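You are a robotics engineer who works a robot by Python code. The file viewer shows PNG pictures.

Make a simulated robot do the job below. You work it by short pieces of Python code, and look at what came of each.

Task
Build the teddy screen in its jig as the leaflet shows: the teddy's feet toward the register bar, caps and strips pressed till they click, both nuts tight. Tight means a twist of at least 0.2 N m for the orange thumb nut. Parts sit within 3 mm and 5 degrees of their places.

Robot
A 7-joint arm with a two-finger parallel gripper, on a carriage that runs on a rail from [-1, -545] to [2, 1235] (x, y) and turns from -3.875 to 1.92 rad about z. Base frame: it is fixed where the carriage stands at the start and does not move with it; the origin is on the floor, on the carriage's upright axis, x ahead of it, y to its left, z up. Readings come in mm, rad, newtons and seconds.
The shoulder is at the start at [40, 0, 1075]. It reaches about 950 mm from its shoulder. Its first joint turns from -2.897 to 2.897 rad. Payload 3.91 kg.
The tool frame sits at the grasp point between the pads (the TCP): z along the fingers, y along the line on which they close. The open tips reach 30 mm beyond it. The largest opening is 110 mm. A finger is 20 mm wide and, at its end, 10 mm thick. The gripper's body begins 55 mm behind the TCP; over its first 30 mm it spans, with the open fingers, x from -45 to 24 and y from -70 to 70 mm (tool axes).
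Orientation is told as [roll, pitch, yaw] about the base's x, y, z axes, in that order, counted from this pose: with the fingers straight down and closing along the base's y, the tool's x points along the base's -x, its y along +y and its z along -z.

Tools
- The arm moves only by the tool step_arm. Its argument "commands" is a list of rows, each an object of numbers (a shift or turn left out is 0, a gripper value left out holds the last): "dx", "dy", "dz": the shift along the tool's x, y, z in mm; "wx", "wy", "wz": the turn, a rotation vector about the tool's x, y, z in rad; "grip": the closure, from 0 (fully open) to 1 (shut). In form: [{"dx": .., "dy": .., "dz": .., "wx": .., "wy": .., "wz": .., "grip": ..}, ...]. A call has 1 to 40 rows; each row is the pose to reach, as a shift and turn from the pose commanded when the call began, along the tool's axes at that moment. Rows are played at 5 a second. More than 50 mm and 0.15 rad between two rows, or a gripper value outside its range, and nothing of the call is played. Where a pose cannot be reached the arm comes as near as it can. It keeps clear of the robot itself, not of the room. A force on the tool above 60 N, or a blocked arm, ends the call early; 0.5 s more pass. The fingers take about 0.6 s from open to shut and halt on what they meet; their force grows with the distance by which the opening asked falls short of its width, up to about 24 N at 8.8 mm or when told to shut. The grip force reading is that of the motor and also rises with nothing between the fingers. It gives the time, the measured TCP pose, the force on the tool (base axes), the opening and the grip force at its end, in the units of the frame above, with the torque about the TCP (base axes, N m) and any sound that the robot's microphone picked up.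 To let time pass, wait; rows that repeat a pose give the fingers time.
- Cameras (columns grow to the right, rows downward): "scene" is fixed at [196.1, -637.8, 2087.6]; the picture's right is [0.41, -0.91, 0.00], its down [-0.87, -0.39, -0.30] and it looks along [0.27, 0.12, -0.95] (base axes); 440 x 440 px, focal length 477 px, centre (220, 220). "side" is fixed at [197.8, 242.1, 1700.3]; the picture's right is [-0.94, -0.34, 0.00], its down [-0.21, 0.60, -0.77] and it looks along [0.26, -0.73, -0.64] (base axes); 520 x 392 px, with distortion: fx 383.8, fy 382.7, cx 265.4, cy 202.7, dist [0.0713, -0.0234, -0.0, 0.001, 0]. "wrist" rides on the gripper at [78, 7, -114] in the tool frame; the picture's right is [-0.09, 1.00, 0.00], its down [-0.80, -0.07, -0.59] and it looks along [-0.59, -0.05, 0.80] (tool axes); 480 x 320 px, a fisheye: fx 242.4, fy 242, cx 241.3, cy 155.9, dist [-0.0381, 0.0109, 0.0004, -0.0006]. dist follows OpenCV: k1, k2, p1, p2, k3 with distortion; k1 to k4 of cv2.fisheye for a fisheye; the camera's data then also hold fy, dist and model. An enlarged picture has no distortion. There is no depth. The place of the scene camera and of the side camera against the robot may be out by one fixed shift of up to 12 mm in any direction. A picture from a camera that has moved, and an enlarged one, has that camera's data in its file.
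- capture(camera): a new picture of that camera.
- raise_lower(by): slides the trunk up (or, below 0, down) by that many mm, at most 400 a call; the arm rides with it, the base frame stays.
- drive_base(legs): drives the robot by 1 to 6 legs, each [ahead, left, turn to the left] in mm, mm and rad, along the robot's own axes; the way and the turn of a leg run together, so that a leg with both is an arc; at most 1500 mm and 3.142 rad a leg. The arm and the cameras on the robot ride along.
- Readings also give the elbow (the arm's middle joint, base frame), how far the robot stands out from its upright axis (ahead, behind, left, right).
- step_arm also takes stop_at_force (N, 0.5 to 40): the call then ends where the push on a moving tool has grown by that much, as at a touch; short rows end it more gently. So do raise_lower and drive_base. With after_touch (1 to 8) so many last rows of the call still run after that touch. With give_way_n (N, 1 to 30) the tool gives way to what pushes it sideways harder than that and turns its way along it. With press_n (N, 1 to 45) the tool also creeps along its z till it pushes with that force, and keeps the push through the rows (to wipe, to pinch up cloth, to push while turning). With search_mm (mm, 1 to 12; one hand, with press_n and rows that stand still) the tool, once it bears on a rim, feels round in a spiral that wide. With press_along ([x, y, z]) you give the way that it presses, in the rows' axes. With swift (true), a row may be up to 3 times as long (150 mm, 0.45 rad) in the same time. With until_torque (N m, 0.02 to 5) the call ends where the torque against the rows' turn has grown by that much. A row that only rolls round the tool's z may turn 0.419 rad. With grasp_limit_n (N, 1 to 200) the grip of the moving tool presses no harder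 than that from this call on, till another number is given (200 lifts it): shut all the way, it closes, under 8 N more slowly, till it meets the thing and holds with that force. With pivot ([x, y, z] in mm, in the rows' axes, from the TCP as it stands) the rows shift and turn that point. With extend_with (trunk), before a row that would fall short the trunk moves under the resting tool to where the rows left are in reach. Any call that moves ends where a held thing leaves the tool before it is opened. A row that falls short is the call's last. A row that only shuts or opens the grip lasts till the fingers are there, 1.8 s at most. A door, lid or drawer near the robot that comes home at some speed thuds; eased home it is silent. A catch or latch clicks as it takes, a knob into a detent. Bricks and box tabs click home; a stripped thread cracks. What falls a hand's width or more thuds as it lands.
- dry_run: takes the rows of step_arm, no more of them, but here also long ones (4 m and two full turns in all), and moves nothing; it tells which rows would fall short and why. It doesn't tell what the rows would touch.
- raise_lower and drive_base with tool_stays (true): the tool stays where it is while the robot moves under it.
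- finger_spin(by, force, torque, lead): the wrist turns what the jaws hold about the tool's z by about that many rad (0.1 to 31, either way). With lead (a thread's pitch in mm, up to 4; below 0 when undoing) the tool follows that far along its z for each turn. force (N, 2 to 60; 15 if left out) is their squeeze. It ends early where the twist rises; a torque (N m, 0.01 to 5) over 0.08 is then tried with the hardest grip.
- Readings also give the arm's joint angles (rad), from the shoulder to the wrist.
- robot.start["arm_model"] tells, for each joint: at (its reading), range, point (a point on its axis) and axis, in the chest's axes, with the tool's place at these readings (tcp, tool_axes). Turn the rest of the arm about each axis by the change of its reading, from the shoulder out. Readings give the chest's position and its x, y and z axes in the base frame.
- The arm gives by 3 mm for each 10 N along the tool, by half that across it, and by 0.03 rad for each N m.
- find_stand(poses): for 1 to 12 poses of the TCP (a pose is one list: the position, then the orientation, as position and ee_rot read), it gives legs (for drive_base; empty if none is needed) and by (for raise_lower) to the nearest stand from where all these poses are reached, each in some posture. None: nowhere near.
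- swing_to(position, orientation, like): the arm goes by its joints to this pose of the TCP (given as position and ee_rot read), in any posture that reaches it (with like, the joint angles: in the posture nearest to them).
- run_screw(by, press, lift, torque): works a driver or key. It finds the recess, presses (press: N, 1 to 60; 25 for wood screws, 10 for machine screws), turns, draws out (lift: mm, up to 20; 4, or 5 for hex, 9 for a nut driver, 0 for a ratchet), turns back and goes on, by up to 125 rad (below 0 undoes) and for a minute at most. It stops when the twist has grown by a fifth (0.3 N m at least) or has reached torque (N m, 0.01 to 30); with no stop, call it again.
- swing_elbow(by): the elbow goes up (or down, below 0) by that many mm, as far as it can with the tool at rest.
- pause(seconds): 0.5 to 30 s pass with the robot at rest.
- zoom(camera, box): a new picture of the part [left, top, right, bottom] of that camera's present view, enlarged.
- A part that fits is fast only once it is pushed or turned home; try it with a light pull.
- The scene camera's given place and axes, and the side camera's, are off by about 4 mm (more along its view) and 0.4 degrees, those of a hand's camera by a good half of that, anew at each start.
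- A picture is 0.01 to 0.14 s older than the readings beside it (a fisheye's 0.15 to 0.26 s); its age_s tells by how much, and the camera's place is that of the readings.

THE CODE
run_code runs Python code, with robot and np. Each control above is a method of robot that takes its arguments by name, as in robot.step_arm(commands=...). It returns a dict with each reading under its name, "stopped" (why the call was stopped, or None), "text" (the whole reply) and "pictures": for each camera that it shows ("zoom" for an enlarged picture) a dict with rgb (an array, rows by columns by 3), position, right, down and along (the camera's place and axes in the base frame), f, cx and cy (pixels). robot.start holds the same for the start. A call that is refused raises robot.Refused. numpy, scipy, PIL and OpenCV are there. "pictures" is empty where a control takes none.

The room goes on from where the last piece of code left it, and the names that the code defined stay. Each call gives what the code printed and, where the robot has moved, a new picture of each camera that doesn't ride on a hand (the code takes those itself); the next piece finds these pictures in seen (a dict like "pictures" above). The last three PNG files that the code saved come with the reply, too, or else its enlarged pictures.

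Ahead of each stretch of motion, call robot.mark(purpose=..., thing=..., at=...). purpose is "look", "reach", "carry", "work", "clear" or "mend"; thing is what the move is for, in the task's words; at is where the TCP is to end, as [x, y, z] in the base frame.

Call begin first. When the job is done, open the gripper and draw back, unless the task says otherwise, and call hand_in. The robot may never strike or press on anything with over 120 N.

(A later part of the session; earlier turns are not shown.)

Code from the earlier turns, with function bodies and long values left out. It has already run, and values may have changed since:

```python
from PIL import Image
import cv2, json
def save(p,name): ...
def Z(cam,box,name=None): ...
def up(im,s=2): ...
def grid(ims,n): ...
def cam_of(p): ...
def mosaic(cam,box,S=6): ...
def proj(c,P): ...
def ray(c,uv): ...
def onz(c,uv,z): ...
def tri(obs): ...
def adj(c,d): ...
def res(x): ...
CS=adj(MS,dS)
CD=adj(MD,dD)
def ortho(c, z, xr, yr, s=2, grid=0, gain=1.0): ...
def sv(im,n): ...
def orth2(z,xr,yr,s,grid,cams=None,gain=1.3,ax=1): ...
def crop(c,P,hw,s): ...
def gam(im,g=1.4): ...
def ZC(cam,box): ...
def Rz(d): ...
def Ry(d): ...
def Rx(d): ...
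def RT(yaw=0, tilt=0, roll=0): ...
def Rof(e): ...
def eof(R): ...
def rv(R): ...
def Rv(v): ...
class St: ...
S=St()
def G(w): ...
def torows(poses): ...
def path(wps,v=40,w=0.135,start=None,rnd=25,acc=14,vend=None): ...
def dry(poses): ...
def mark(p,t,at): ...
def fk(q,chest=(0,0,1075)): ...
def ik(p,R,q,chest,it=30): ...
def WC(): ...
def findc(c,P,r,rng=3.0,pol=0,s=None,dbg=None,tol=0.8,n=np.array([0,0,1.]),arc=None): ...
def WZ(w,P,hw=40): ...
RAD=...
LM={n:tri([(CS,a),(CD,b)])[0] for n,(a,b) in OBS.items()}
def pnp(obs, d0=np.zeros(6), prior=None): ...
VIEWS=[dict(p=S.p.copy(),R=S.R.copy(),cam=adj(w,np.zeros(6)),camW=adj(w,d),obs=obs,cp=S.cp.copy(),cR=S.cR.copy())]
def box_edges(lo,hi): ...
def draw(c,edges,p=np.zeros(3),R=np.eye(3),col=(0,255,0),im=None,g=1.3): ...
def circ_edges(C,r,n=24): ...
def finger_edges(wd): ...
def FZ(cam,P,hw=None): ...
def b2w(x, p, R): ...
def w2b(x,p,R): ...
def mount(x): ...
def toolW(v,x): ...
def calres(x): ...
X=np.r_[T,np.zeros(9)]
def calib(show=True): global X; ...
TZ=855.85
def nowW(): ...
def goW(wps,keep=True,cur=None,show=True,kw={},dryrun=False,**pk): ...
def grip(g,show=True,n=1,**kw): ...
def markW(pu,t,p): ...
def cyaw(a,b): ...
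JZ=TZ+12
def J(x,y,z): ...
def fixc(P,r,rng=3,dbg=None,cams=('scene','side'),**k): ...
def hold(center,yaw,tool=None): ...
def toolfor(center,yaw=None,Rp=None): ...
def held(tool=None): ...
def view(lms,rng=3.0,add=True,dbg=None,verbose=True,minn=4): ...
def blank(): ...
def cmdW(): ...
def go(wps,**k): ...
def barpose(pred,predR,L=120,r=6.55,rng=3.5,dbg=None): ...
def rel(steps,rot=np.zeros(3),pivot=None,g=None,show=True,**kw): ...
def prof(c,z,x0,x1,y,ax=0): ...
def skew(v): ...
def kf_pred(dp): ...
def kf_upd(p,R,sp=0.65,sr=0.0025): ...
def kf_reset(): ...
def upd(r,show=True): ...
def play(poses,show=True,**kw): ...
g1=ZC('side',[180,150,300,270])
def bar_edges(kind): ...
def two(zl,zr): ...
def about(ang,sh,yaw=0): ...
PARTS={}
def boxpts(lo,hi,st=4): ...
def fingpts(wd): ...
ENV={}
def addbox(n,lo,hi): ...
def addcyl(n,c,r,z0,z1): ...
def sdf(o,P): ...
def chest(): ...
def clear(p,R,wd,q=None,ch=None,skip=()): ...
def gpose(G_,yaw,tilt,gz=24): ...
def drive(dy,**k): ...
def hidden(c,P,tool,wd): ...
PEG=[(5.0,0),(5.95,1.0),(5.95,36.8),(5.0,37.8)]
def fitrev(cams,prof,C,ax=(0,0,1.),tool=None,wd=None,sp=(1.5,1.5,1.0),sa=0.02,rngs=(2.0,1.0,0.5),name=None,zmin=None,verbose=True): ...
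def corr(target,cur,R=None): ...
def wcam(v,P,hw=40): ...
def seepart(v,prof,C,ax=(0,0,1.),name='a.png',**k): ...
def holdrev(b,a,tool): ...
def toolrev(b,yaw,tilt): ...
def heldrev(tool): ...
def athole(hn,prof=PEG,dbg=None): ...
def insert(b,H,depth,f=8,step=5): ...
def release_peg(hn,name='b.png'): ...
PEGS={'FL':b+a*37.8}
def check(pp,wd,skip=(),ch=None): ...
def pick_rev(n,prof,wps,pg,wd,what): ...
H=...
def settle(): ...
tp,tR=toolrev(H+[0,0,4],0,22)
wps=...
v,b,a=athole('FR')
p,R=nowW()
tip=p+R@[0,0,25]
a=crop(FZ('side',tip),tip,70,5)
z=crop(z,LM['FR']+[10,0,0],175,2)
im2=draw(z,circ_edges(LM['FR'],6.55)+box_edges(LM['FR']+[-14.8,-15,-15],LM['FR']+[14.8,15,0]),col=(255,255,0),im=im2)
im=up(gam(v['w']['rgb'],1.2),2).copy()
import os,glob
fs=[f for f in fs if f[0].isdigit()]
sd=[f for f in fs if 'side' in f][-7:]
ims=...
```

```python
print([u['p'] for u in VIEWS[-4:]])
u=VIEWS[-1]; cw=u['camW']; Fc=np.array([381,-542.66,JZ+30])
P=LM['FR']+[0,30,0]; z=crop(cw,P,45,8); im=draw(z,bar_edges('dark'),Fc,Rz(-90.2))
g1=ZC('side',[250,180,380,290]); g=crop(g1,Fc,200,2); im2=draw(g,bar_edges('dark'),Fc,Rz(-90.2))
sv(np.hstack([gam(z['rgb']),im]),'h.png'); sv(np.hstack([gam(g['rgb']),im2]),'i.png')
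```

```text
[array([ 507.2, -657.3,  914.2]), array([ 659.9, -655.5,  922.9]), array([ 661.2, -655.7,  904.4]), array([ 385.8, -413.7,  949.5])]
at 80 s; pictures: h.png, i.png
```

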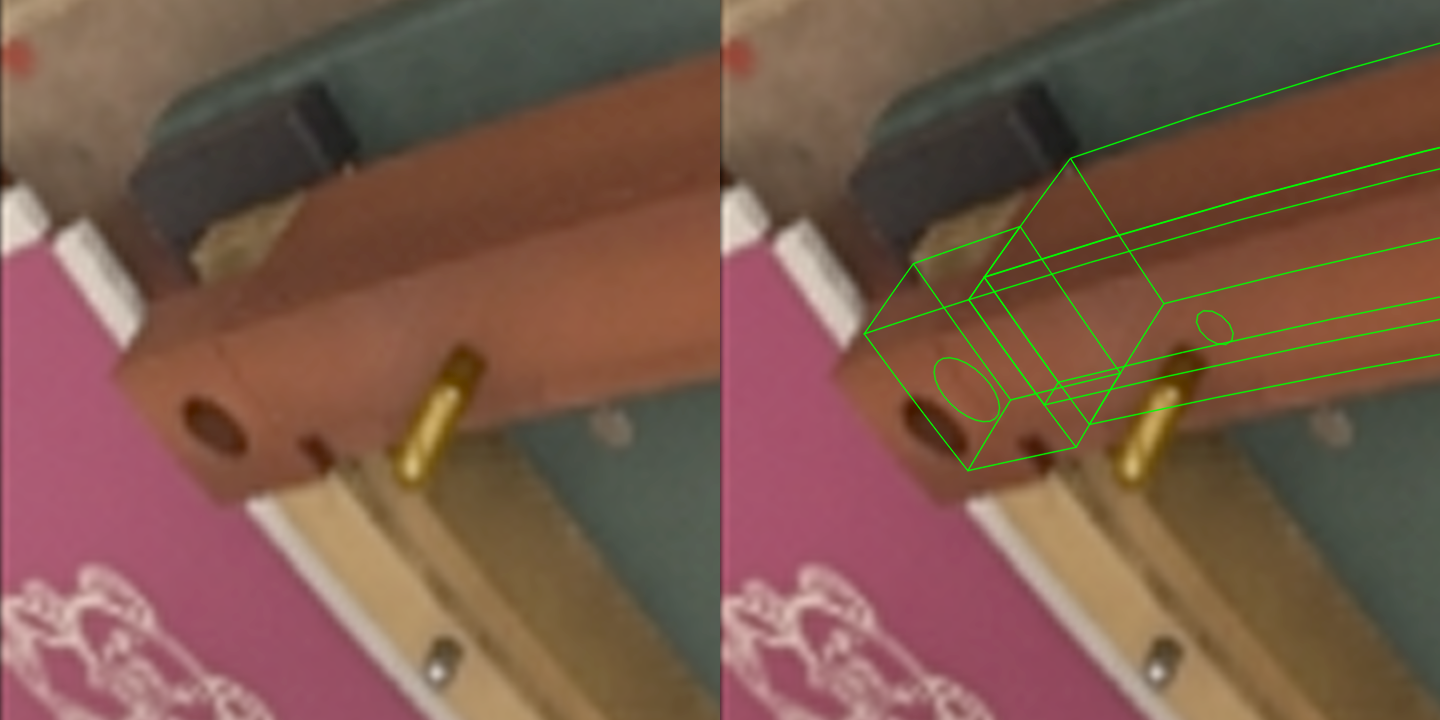

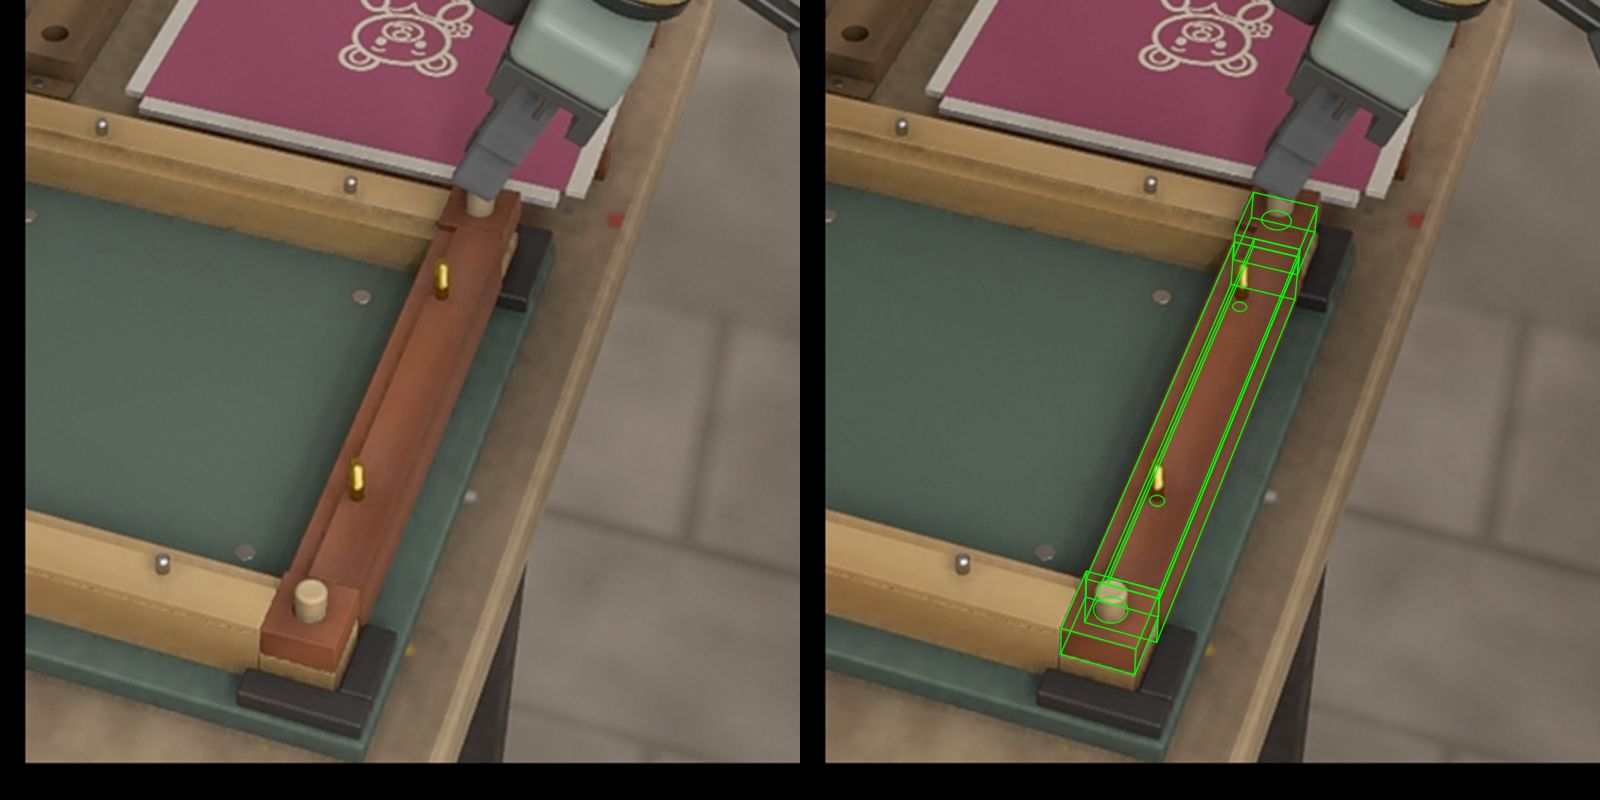

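```python
STUD=[(3.0,0),(3.0,5.6),(1.8,7.0)]
print('ref on table',LM.get('x'))
b,a=fitrev([CS,CD],STUD,(546.58,-237.53,885.85),sp=(1,1,.5),sa=0.001,name='h.png')
res={}
for nm,P in(('Rfar',(560,-664.2,JZ+30)),('Rnear',(440,-663.7,JZ+30)),('Lfar',(561.3,-423.4,JZ+30)),('Lnear',(441.3,-422.8,JZ+30))):
    cams=[FZ('scene',P),FZ('side',P)]; res[nm]=fitrev(cams,STUD,P,tool=nowW(),sp=(1,1,.5),sa=0.001,name='i.png' if nm=='Rnear' else None)[0]
c=FZ('scene',(365,-645,876)); 
```

```text
ref on table None
fit bottom [ 546.9  -237.75  885.95] axis lean deg [-0. -0.] n [42, 43] med [0.12, 0.05]
fit bottom [ 559.93 -664.19  897.97] axis lean deg [0. 0.] n [39, 42] med [0.11, 0.05]
fit bottom [ 439.77 -663.77  897.96] axis lean deg [0. 0.] n [33, 46] med [0.08, 0.07]
fit bottom [ 561.84 -423.69  897.94] axis lean deg [-0. -0.] n [43, 47] med [0.19, 0.06]
fit bottom [ 441.81 -422.99  898.13] axis lean deg [-0. -0.] n [37, 45] med [0.09, 0.05]
at 80 s; pictures: h.png, i.png
```

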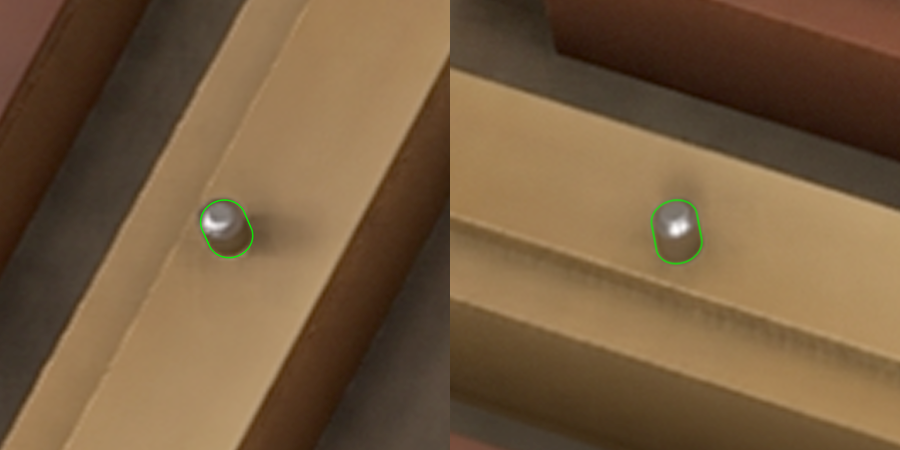

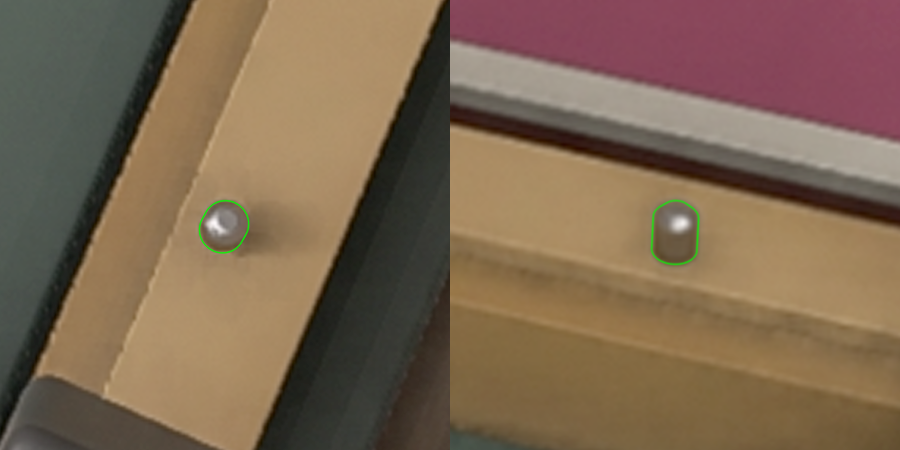

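```python
markW('mend','dark bar with threaded studs',nowW()[0]+[2,-.5,-8])
rel([(0.2,-0.2,-3.5),(0.4,-0.3,-7.5),(1.2,-0.4,-7.7),(2.0,-0.4,-7.7)],stop_at_force=8); settle(); print(S.r['text'].split('\n')[4])
def look(P,tool=None,hw=45,name='h.png',edges=None):
    w=WC(); p,R=tool or nowW(); mp,mR=mount(X); d=np.r_[p+R@mp-w['pos'],rv((mR@R.T).T@adj(w,np.zeros(6))['R'])]
    cams=[adj(WZ(adj(w,d),P,70),d),FZ('side',P),FZ('scene',P)]; out=[]
    for c in cams:
        sc=c['f']/((np.array(P)-c['pos'])@c['R'][2]); cc=crop(c,P,hw*sc,500/(2*hw*sc)); out.append(cv2.resize(draw(cc,edges or []),(500,500)))
    sv(np.hstack(out),name)
look(LM['FR'],edges=circ_edges((380.4,-662.8,JZ+30),6.55))
```

```text
time_s: 81.5 | position: [379.9, -657.5, 941.1] | ee_rot: [0.005, -0.381, -0.003] | ft_force: [-0.2, -0.3, 0.9] | torque: [0.05, 0.02, -0.01] | gripper_width: 10.5 | finger_force: 23.6 | joint angles: [0.831, 0.201, 0.396, 2.52, 0.773, 0.124, -1.199] | elbow: [123.2, -599.2, 1439.7]
   meas-cmd [-1.06 -1.02  0.48] [ 0.03  0.13 -0.  ] W [ 372.03 -664.19  949.23]
mean force: [-0.59, 0.28, -0.29]
at 82 s; pictures: scene, side, h.png
```

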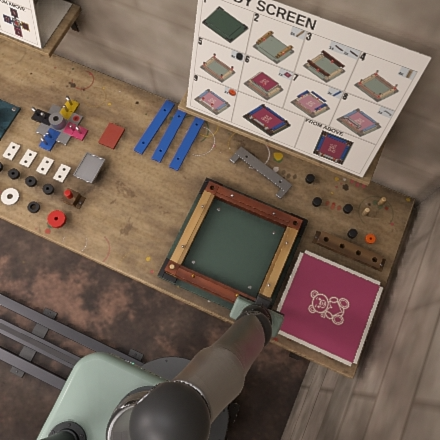

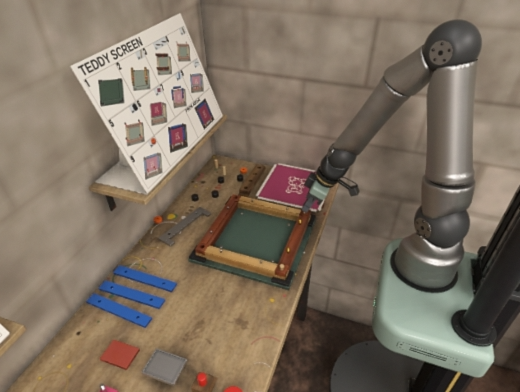

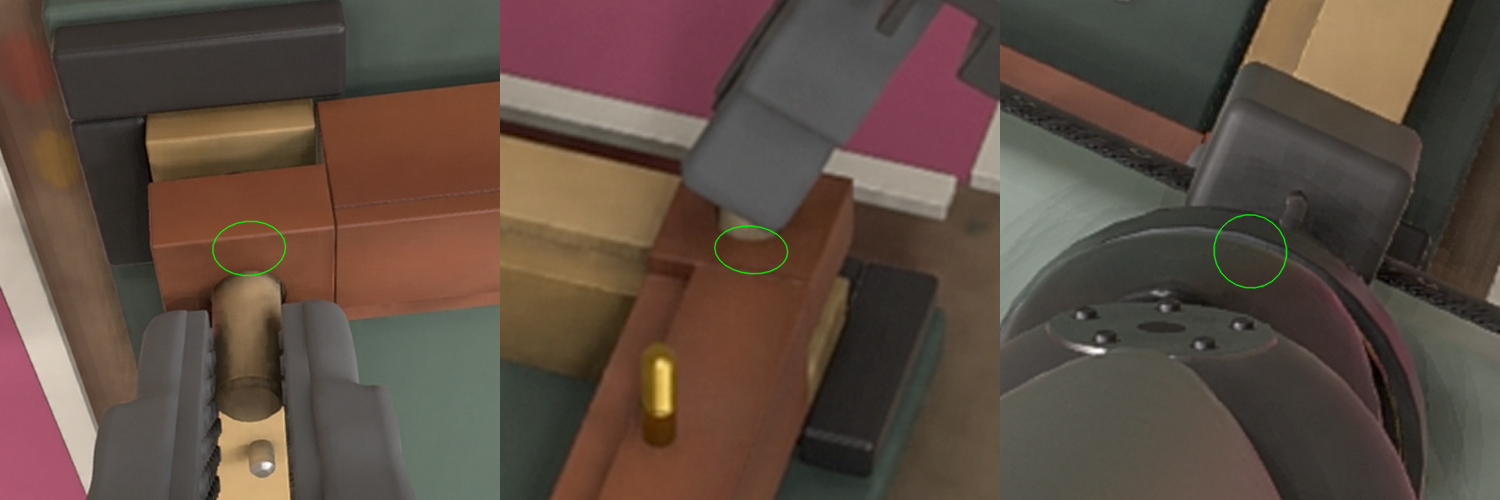

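```python
TSTUD=[(2.5,0),(2.5,17),(2.0,18)]
def tstuds(zr,zl):
    o=[]
    for P in((380,-602.6,zr),(381,-482.6,zl)):
        o.append(fitrev([FZ('scene',P),FZ('side',P)],TSTUD,P,tool=nowW(),sp=(1.5,1.5,2),sa=0.02,rngs=(2,1,.5))[0])
    return o
tstuds(904.4,900.3)
rel([(0.8,0,0),(1.6,0,0)],stop_at_force=7); settle(); print(S.r['text'].split('\n')[4])
look(LM['FR'],edges=circ_edges((380.4,-662.8,JZ+30),6.55))
```

```text
fit bottom [ 381.49 -604.05  902.77] axis lean deg [-4.64  5.43] n [24, 59] med [0.07, 0.15]
fit bottom [ 381.92 -482.65  899.8 ] axis lean deg [-4.67 -3.06] n [70, 55] med [0.15, 0.2]
time_s: 82.9 | position: [380.7, -657.0, 940.9] | ee_rot: [0.005, -0.381, -0.003] | ft_force: [-1.3, -1.5, -1.3] | torque: [-0.02, 0.06, -0.01] | gripper_width: 10.5 | finger_force: 24.5 | joint angles: [0.817, 0.204, 0.384, 2.515, 0.764, 0.126, -1.189] | elbow: [122.8, -601.7, 1439.1]
   meas-cmd [-1.42 -0.1   0.07] [ 0.02  0.1  -0.01] W [ 372.83 -663.69  949.03]
mean force: [-0.84, -0.49, -0.01]
at 83 s; pictures: scene, side, h.png
```

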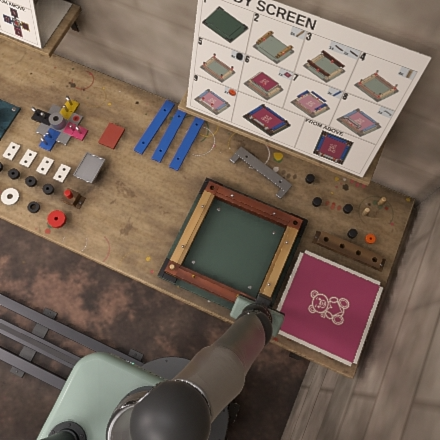

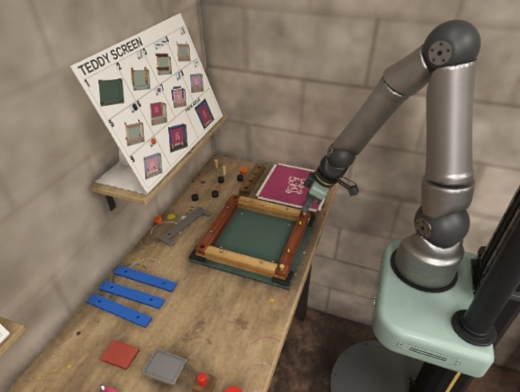

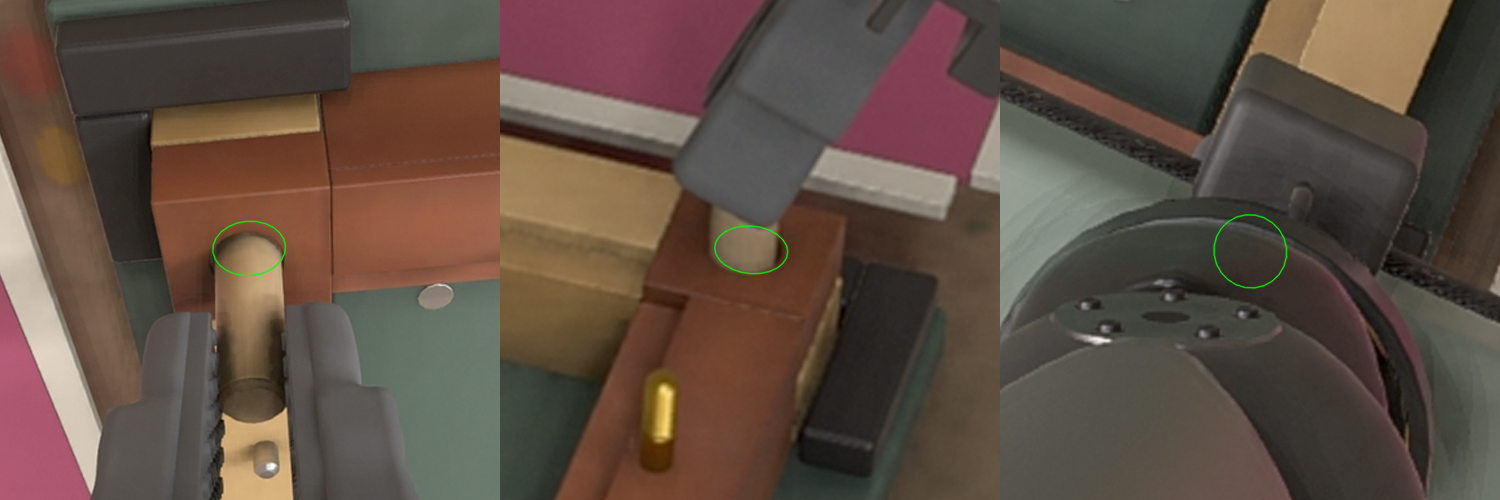

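```python
markW('carry','peg',nowW()[0]+[0,0,-18])
rel([(-0.6,-0.3,-3),(-0.7,-0.3,-7),(-0.7,-0.3,-10.5),(-0.7,-0.3,-14),(-0.7,-0.3,-18)],stop_at_force=8); settle(); print(S.r['text'].split('\n')[4])
look(LM['FR'],edges=circ_edges((380.4,-662.8,JZ+30),6.55))
```

```text
time_s: 85.3 | position: [380.6, -658.1, 923.1] | ee_rot: [0.005, -0.381, -0.003] | ft_force: [0.0, 0.4, 2.6] | torque: [0.03, -0.01, -0.01] | gripper_width: 10.4 | finger_force: 23.9 | joint angles: [0.939, 0.278, 0.517, 2.524, 0.82, 0.044, -1.267] | elbow: [133.8, -628.4, 1432.9] | stopped in row 5: the force on the tool changed by as much as was asked; the commanded pose now lies on the row's line, as far along as the tool got
   meas-cmd [ -1.09  -1.17 -17.76] [ 0.02  0.08 -0.01] W [ 372.72 -664.79  931.23]
STOPPED: stopped in row 5: the force on the tool changed by as much as was asked; the commanded pose now lies on the row's line, as far along as the tool got
mean force: [-0.72, -0.05, 0.87]
at 86 s; pictures: scene, side, h.png
```

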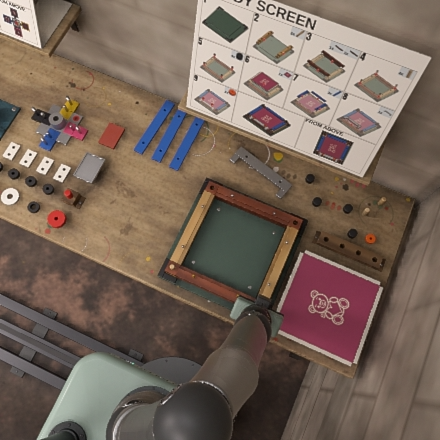

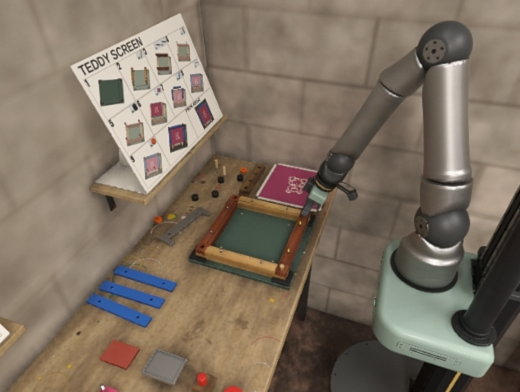

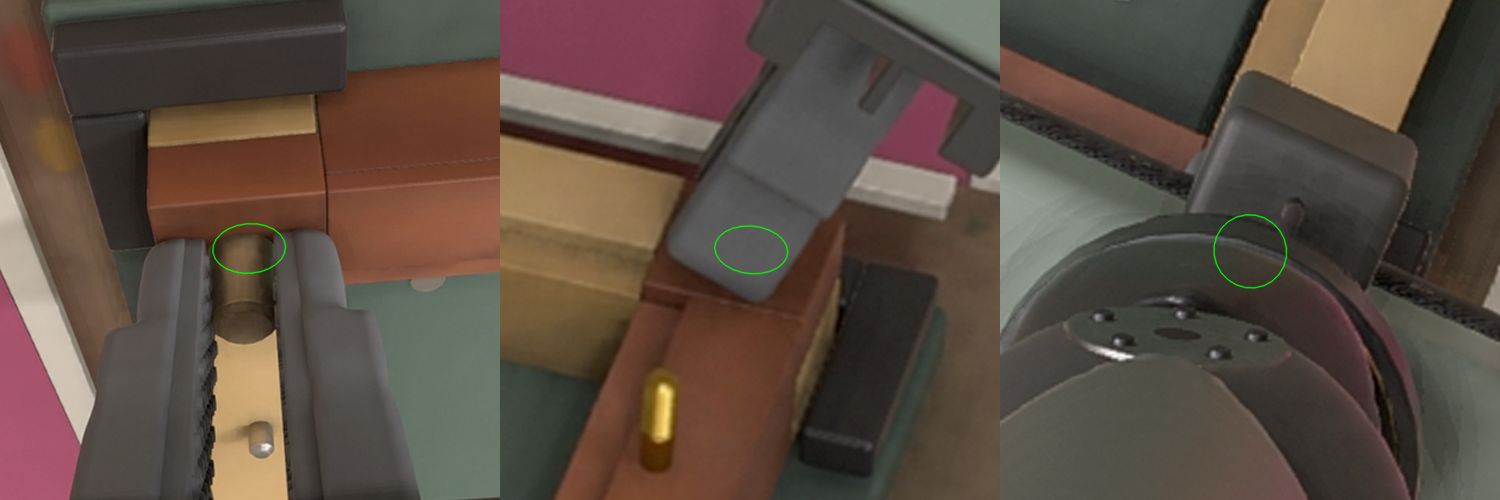

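```python
markW('clear','peg',nowW()[0]+[0,0,30]); grip(G(26),show=False)
def opatch(c,P,h,s=4):
    g=(np.arange(int(2*h*s)+1)/s-h); A,B=np.meshgrid(g,g,indexing='ij'); uv=proj(c,np.array(P)+np.stack([A,B,A*0],-1))-.5
    ok=(uv[...,0]>0)&(uv[...,1]>0)&(uv[...,0]<c['rgb'].shape[1]-1)&(uv[...,1]<c['rgb'].shape[0]-1)
    im=cv2.remap(c['rgb'].astype(np.float32),uv[...,0].astype(np.float32),uv[...,1].astype(np.float32),cv2.INTER_LINEAR,borderMode=cv2.BORDER_REPLICATE)
    im=np.log(cv2.GaussianBlur(im,(0,0),2.0)+8); return im-cv2.GaussianBlur(im,(0,0),16),ok.mean()
def findt(c,P,rng=3,h=9):
    t,_=opatch(CS,P,h+4); t=t[16:-16,16:-16]; im,ok=opatch(c,P,h+rng+4); im=im[16:-16,16:-16]
    if ok<.7: return None
    m=cv2.matchTemplate(np.ascontiguousarray(im),np.ascontiguousarray(t),cv2.TM_CCOEFF_NORMED); i,j=np.unravel_index(m.argmax(),m.shape)
    if not(0<i<m.shape[0]-1 and 0<j<m.shape[1]-1): return None
    sub=lambda a,b,c_:(a-c_)/(2*(a-2*b+c_))
    C=np.array(P)+[(i+sub(*m[i-1:i+2,j]))/4-rng,(j+sub(*m[i,j-1:j+2]))/4-rng,0]
    return dict(P=C,uv=proj(c,C),inl=float(m.max())-.1,r=0)
for i,(x_,y_) in enumerate([(356,-370.7),(383,-345),(329,-732),(739.9,-906.3),(777,-877),(790,-755),(803,-723),(800,-547),(762,-557),(755.6,-368.9),(727,-742),(781,-731),(790,-103),(810,-745)]):
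    P=np.array([x_,y_,TZ]); a=findt(CD,P,2)
    if a and a['inl']>.7: LM['T%d'%i]=P; RAD['T%d'%i]=0
    print(i,a and (a['P']-P,round(a['inl'],2)))
for i,(x_,y_) in enumerate([(470,-783),(437,-793),(478,-854),(434,-854),(455,-808)]):
    P=np.array([x_,y_,881.]); a=findt(CD,P,3); Q,e=tri([(CS,proj(CS,P)),(CD,a['uv'])]); print('teddy',Q,e,a['inl']); LM['Y%d'%i]=Q; RAD['Y%d'%i]=0
_findc=findc
def findc(c,P,r,rng=3.0,**k): return findt(c,P,int(np.ceil(rng))) if r==0 else _findc(c,P,r,rng,**k)
del LM['FR']; LM['FR']=np.array([380.9,-663,JZ+30])
v=view([n for n in LM if n!='FR']); 
b,a=seepart(v,PEG,(381,-663.3,JZ+4),sp=(1,1,2),sa=0.02,zmin=JZ+31,name='b.png'); PEGS['FR']=b+a*37.8; del LM['FR']
p,R=cmdW(); pg,Rg=gpose([*PARTS['p3'][:2],889.5],0,29)
wps=[(p+[0,0,32],R,None),(pg+[-90,30,52],Rg,G(26)),(pg+[-8,0,30],Rg,G(26)),(pg+[0,0,14],Rg,G(26)),(pg,Rg,G(26))]
pp=go(wps,v=42,acc=14,vend=6,rnd=14,dryrun=True); check(pp,26,('p3',)); dry(pp)
```

```text
0 (array([ 0.2 , -0.34,  0.  ]), 0.88)
1 (array([ 0.18, -0.38,  0.  ]), 0.88)
2 (array([0.23, 0.18, 0.  ]), 0.89)
3 (array([ 0.42, -0.88,  0.  ]), 0.88)
4 (array([ 0.4 , -0.89,  0.  ]), 0.82)
5 (array([ 0.46, -0.69,  0.  ]), 0.89)
6 (array([ 0.46, -0.62,  0.  ]), 0.88)
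7 (array([ 0.53, -0.75,  0.  ]), 0.85)
8 (array([ 0.54, -0.62,  0.  ]), 0.76)
9 (array([ 0.46, -0.36,  0.  ]), 0.89)
10 (array([ 0.29, -0.45,  0.  ]), 0.89)
11 (array([ 0.38, -0.56,  0.  ]), 0.88)
12 (array([-0.38, -0.92,  0.  ]), 0.58)
13 (array([ 0.36, -0.76,  0.  ]), 0.77)
teddy [ 469.81 -782.95  881.47] [0.08 0.08] 0.8841758608818054
teddy [ 436.86 -792.96  881.37] [0.06 0.06] 0.8847203493118286
teddy [ 477.83 -853.92  881.49] [0.06 0.06] 0.8660962820053101
teddy [ 433.88 -853.93  881.38] [0.04 0.04] 0.8719239473342896
teddy [ 454.85 -807.95  881.4 ] [0.07 0.07] 0.8775570631027222
used ['js3', 'T2', 'Y0', 'Y1', 'Y2', 'Y3', 'Y4'] res 0.09
tool by view [ 372.02 -663.29  931.01] [  0.22 -21.82  -0.18] | view-reading [-0.82  0.85 -0.04] [-0.03 -0.03 -0.02] | view-cmd [-0.42  1.25 -0.04] [-0.03 -0.03 -0.02]
fit bottom [ 380.96 -663.39  872.4 ] axis lean deg [-0.03 -0.02] n [60, 0, 0] med [0.05, None, None]
clearance {'fing': (10.8, 'frame'), 'hand': (34.0, 'shelf'), 'arm': (29.2, 'shelf')} ik 0.0 [ 0.43  1.   -0.04  1.16  0.47  0.57 -0.79]
dry: every row is in reach
at 86 s; pictures: scene, side, b.png
```

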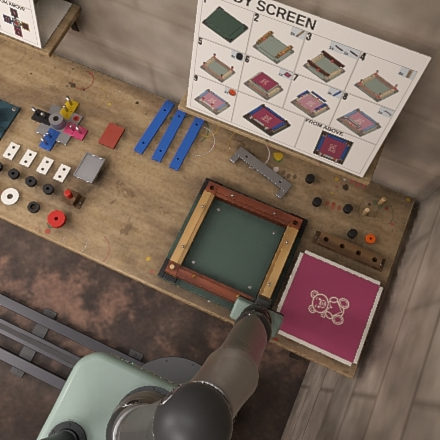

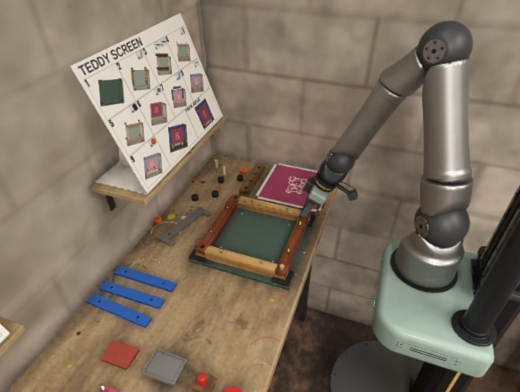

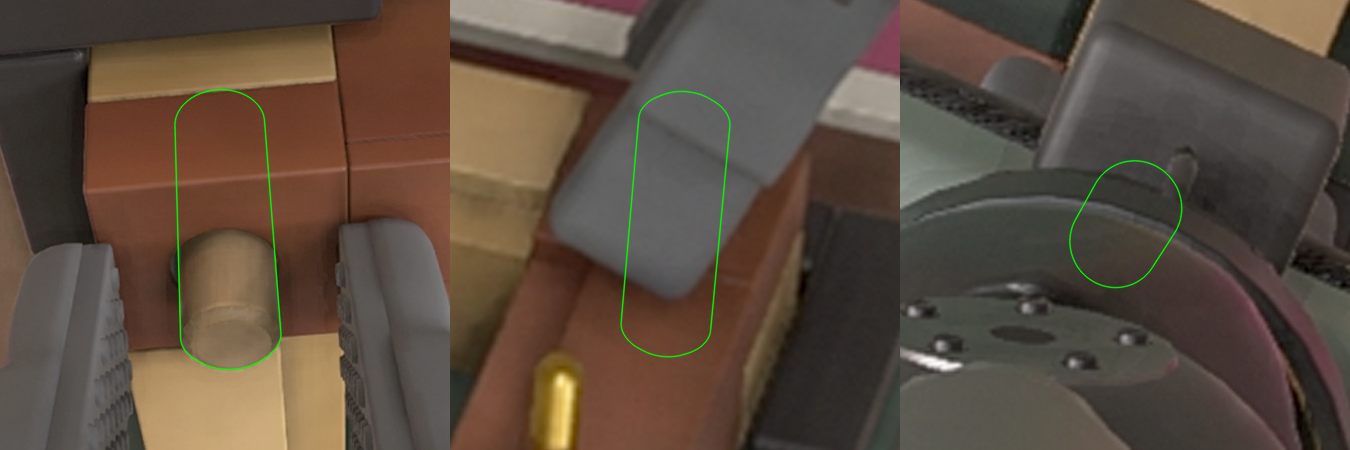

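```python
for n in list(LM):
    if n[0]=='T': LM[n]=onz(CS,proj(CS,LM[n]),856.4)
for n in('FL','FR'): addcyl('peg'+n,PEGS[n],6,898,910)
addcyl('ts1',(381,-483),3,898,916.5); addcyl('ts2',(381,-603),3,898,916.5)
def pick_rev(n,prof,wps,pg,what,lim=(2.5,2.5,2.0),wd=None):
    markW('reach',what,pg)
    go(wps,v=42,acc=14,vend=6,rnd=14,show=False); settle()
    v=view(list(LM)); e=v['tool'][0]-pg; print('landing error',e,'force',S.r['mean force'] if 'mean force' in S.r else S.r['ft_force'])
    if (np.abs(e)>lim).any(): rel([-e],show=False)
    grip(1.0,show=False); print('width',S.r['gripper_width'],S.r['finger_force'])
    v=view(list(LM),add=False,verbose=False); b,a=seepart(v,prof,np.r_[PARTS[n][:2],TZ+.3],sp=(1.5,1.5,.1),sa=0.01)
    holdrev((b[0],b[1],TZ+.3),(0,0,1),v['tool']); ENV.pop(n,None); print('held at',S.hp)
    return v
v=pick_rev('p3',PEG,wps,pg,'peg')
for n in('BL','BR'): a=fixc(LM[n],6.55); print(n,LM[n],a)
H=LM['BL'].copy(); tp,tR=toolrev(H+[0,0,4],0,29); p,R=cmdW()
wps=[(p+[0,0,26],R,None),(p+[-50,10,60],R,None),(p+[-110,90,66],R,None),(tp+[0,-25,20],tR,None),(tp+[0,0,14],tR,None),(tp,tR,None)]
pp=go(wps,v=42,acc=13,vend=6,rnd=14,dryrun=True); check(pp,12); dry(pp)
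```

```text
used ['Rb', 'n1', 'T3', 'T4', 'T5', 'T6', 'T7', 'T8', 'T10', 'T11', 'T13'] res 0.97
tool by view [ 723.3  -825.17  912.03] [  0.08 -29.18   0.1 ] | view-reading [-0.64 -1.65  0.1 ] [ 0.04 -0.01 -0.01] | view-cmd [-0.65 -1.1   0.51] [ 0.06 -0.08  0.06]
landing error [-0.21  1.12  1.54] force [0.18, 0.02, 0.05]
width 10.4 24.0
fit bottom [ 735.37 -825.96  856.41] axis lean deg [-0.94  1.58] n [99, 78, 0] med [0.07, 0.16, None]
held at [16.77 -0.88 54.76]
BL [ 621.3  -424.24  897.85] (array([ 621.38, -424.19,  897.81]), 'both 0.16')
BR [ 620.32 -664.44  897.85] (array([ 621.39, -664.37,  897.81]), 'both 0.10')
clearance {'fing': (22.1, 'c3'), 'hand': (29.5, 'shelf'), 'arm': (27.3, 'shelf')} ik 0.0 [-0.53  0.58 -0.38  1.89  0.38  0.22 -0.09]
dry: every row is in reach
at 91 s; pictures: scene, side, a.png
```

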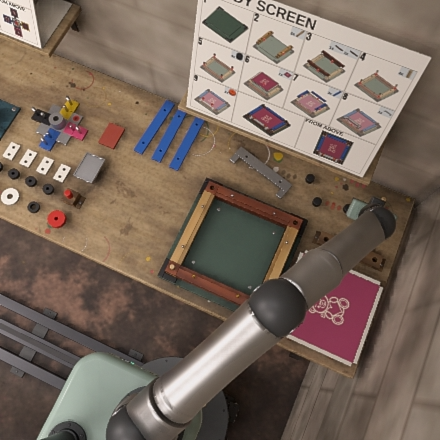

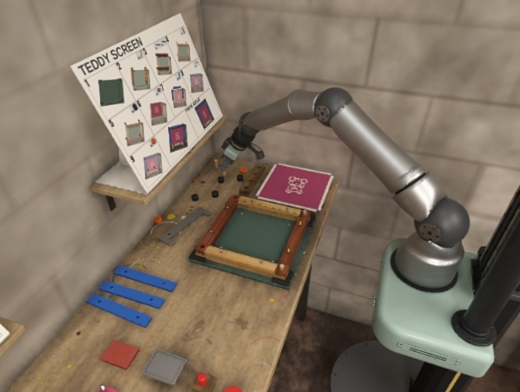

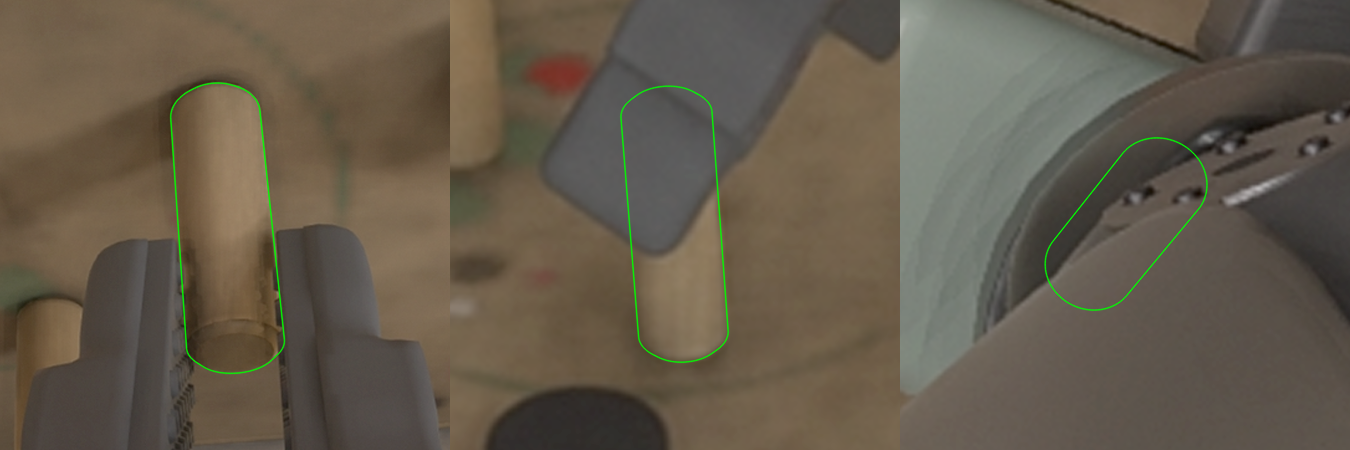

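```python
LM['BL']=np.array([621.38,-424.2,JZ+30]); LM['BR']=np.array([621.39,-664.37,JZ+30]); S.hp[1]=0
H=LM['BL'].copy(); tp,tR=toolrev(H+[0,0,4],0,29)
wps=[(p+[0,0,26],R,None),(p+[-50,10,60],R,None),(p+[-110,90,66],R,None),(tp+[0,-25,20],tR,None),(tp+[0,0,14],tR,None),(tp,tR,None)]
markW('carry','peg',tp-[0,0,26])
go(wps,v=42,acc=13,vend=6,rnd=14); settle()
def athole(hn,prof=PEG):
    v=view([n for n in LM if n!=hn]); b0,a0=heldrev(v['tool'])
    b,a=seepart(v,prof,b0,a0,sp=(.8,.8,.6),sa=0.015)
    print('pred',b0,'hole',LM[hn])
    return v,b,a
v,b,a=athole('BL')
```

```text
time_s: 94.9 | position: [617.5, -418.8, 950.1] | ee_rot: [0.001, -0.51, 0.004] | ft_force: [-0.7, -0.3, -0.5] | torque: [-0.02, -0.01, 0.01] | gripper_width: 10.4 | finger_force: 24.5 | joint angles: [-0.513, 0.578, -0.372, 1.89, 0.372, 0.218, -0.093] | elbow: [248.3, -420.8, 1371.6]
   meas-cmd [ 0.14 -1.32 -0.14] [-0.02  0.01  0.15] W [ 609.46 -425.57  957.7 ]
used ['js1', 'js2', 'S1a', 'S1b', 'S2a', 'S2b', 'S3a', 'S3b', 'BR', 'Rb', 'T3', 'T4', 'T5', 'T6', 'T7', 'T9', 'T11', 'T13'] res 0.24
tool by view [ 608.98 -424.97  957.63] [  0.07 -29.23   0.1 ] | view-reading [-0.22  0.5  -0.07] [ 0.03 -0.04 -0.03] | view-cmd [-0.33  0.17 -0.  ] [ 0.01 -0.04  0.06]
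fit bottom [ 620.73 -425.4   901.84] axis lean deg [-0.4   0.66] n [99, 72, 0] med [0.04, 0.04, None]
pred [ 621.08 -424.88  901.65] hole [ 621.38 -424.2   897.85]
at 95 s; pictures: scene, side, a.png
```

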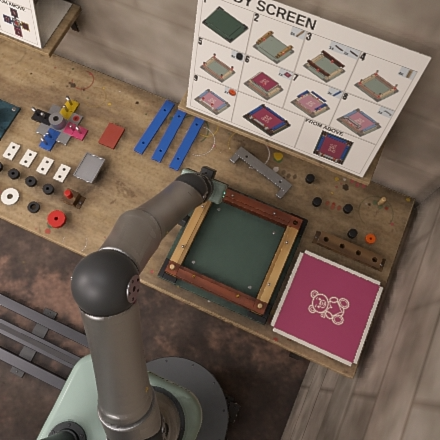

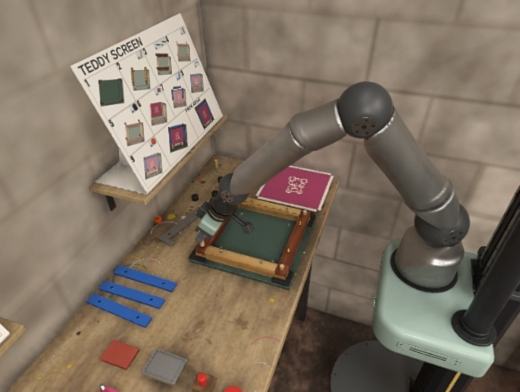

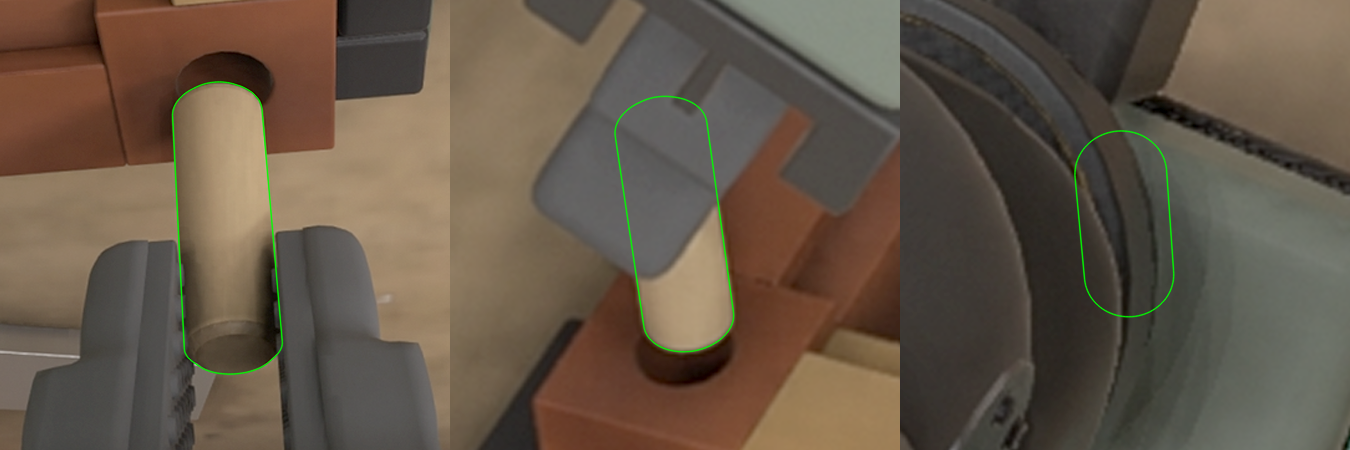

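```python
r=insert(b,(621.45,-424.1,JZ+30),22.5)
def release_peg(hn,name='b.png'):
    markW('clear','peg',nowW()[0]+[0,0,30])
    grip(G(26),show=False)
    v=view([n for n in LM if n!=hn],add=False,verbose=False)
    b,a=seepart(v,PEG,np.r_[LM[hn][:2],JZ+4],sp=(1,1,2),sa=0.02,zmin=JZ+31,name=name); PEGS[hn]=b+a*37.8; del LM[hn]; addcyl('peg'+hn,PEGS[hn],6,898,910)
if nowW()[0][2]<935:
    release_peg('BL')
    p,R=cmdW(); pg,Rg=gpose([*PARTS['p4'][:2],889.5],0,31)
    wps=[(p+[0,0,30],R,None),((630,-740,955),Rg,G(26)),(pg+[-70,12,38],Rg,G(26)),(pg+[-8,0,26],Rg,G(26)),(pg+[0,0,13],Rg,G(26)),(pg,Rg,G(26))]
    pp=go(wps,v=42,acc=14,vend=6,rnd=14,dryrun=True); check(pp,26,('p4',)); dry(pp)
```

```text
time_s: 97.2 | position: [618.8, -416.8, 923.8] | ee_rot: [0.001, -0.51, 0.004] | ft_force: [0.6, 1.3, 0.4] | torque: [0.03, -0.01, 0.02] | gripper_width: 10.4 | finger_force: 23.6 | joint angles: [-0.473, 0.623, -0.319, 1.897, 0.387, 0.159, -0.106] | elbow: [267.3, -423.9, 1364.2]
   meas-cmd [0.67 0.37 0.16] [-0.01  0.    0.1 ] W [ 610.69 -423.48  931.3 ]
fit bottom [ 621.19 -424.61  871.68] axis lean deg [-0.05 -0.02] n [56, 0, 0] med [0.05, None, None]
clearance {'fing': (6.3, 'pegBL'), 'hand': (41.6, 'rwall'), 'arm': (31.8, 'shelf')} ik 0.0 [ 0.49  1.18  0.06  0.81  0.29  0.69 -0.66]
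dry: every row is in reach
at 98 s; pictures: scene, side, b.png
```

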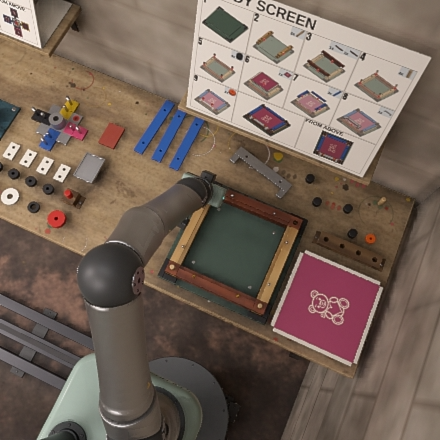

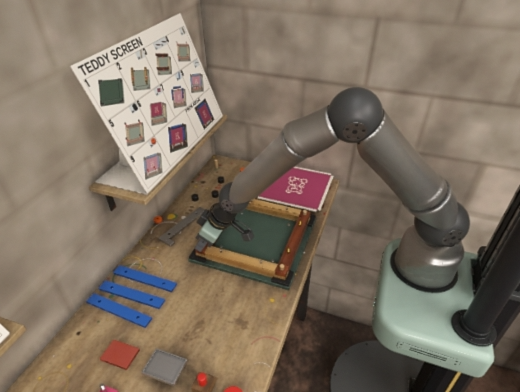

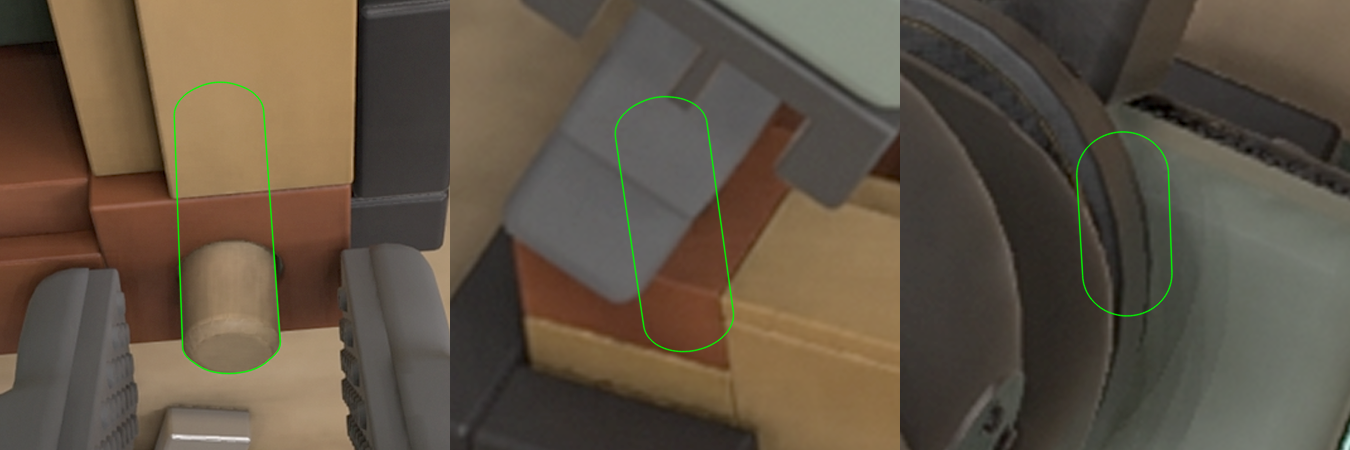

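```python
v=pick_rev('p4',PEG,wps,pg,'peg'); S.hp[1]=0
a=fixc(LM['BR'],6.55); print(a)
H=LM['BR'].copy(); tp,tR=toolrev(H+[0,0,4],0,31); p,R=cmdW()
wps=[(p+[0,0,24],R,None),(p+[-50,8,52],R,None),(p+[-120,70,64],R,None),(tp+[3,-25,20],tR,None),(tp+[0,0,14],tR,None),(tp,tR,None)]
pp=go(wps,v=42,acc=13,vend=6,rnd=14,dryrun=True); cl=check(pp,12); dry(pp)
if 9.5<S.r['gripper_width']<12 and cl['hand'][0]>15 and cl['arm'][0]>15:
    markW('carry','peg',tp-[0,0,26]); play(pp); settle(); v,b,a=athole('BR')
```

```text
used ['T3', 'T4', 'T5', 'T6', 'T10', 'T11', 'T13'] res 0.08
tool by view [ 767.9  -856.84  911.34] [  0.1  -31.04  -0.2 ] | view-reading [-0.03 -0.14 -1.19] [ 0.05 -0.03 -0.01] | view-cmd [-0.42 -0.16 -0.52] [ 0.1  -0.03 -0.08]
landing error [-1.6  -0.4   1.27] force [-0.16, 0.21, -0.09]
width 10.4 23.9
fit bottom [ 782.37 -856.52  856.45] axis lean deg [-1.15 -0.23] n [96, 79, 0] med [0.07, 0.16, None]
held at [16.08  0.26 54.81]
(array([ 621.46, -664.36,  897.51]), 'both 0.10')
clearance {'fing': (28.2, 'frame'), 'hand': (40.1, 'shelf'), 'arm': (32.0, 'shelf')} ik 0.0 [ 0.38  0.55  0.14  1.9   0.41  0.18 -0.66]
dry: every row is in reach
time_s: 105.8 | position: [615.9, -657.1, 948.2] | ee_rot: [0.001, -0.542, -0.002] | ft_force: [-0.1, 0.2, 0.6] | torque: [-0.01, 0.03, 0.0] | gripper_width: 10.4 | finger_force: 23.9 | joint angles: [0.391, 0.557, 0.147, 1.904, 0.391, 0.176, -0.644] | elbow: [259.4, -610.1, 1380.4]
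   meas-cmd [ 0.49  0.65 -1.46] [-0.05  0.02 -0.19] W [ 607.4  -663.81  955.65]
used ['js1', 'js2', 'r1', 'r2', 'r3', 'r4', 'Ra', 'Rb', 'n1', 'T3', 'T4', 'T5', 'T7', 'T9', 'T10'] res 0.19
tool by view [ 607.26 -665.05  956.18] [  0.07 -31.19  -0.22] | view-reading [-0.2  -0.86  0.29] [ 0.01 -0.17 -0.05] | view-cmd [ 0.03 -0.97 -0.02] [-0.   -0.15 -0.12]
fit bottom [ 621.71 -664.8   901.09] axis lean deg [-0.25 -0.4 ] n [95, 72, 0] med [0.04, 0.04, None]
pred [ 621.89 -665.04  900.96] hole [ 621.39 -664.37  897.85]
at 106 s; pictures: scene, side, a.png
```

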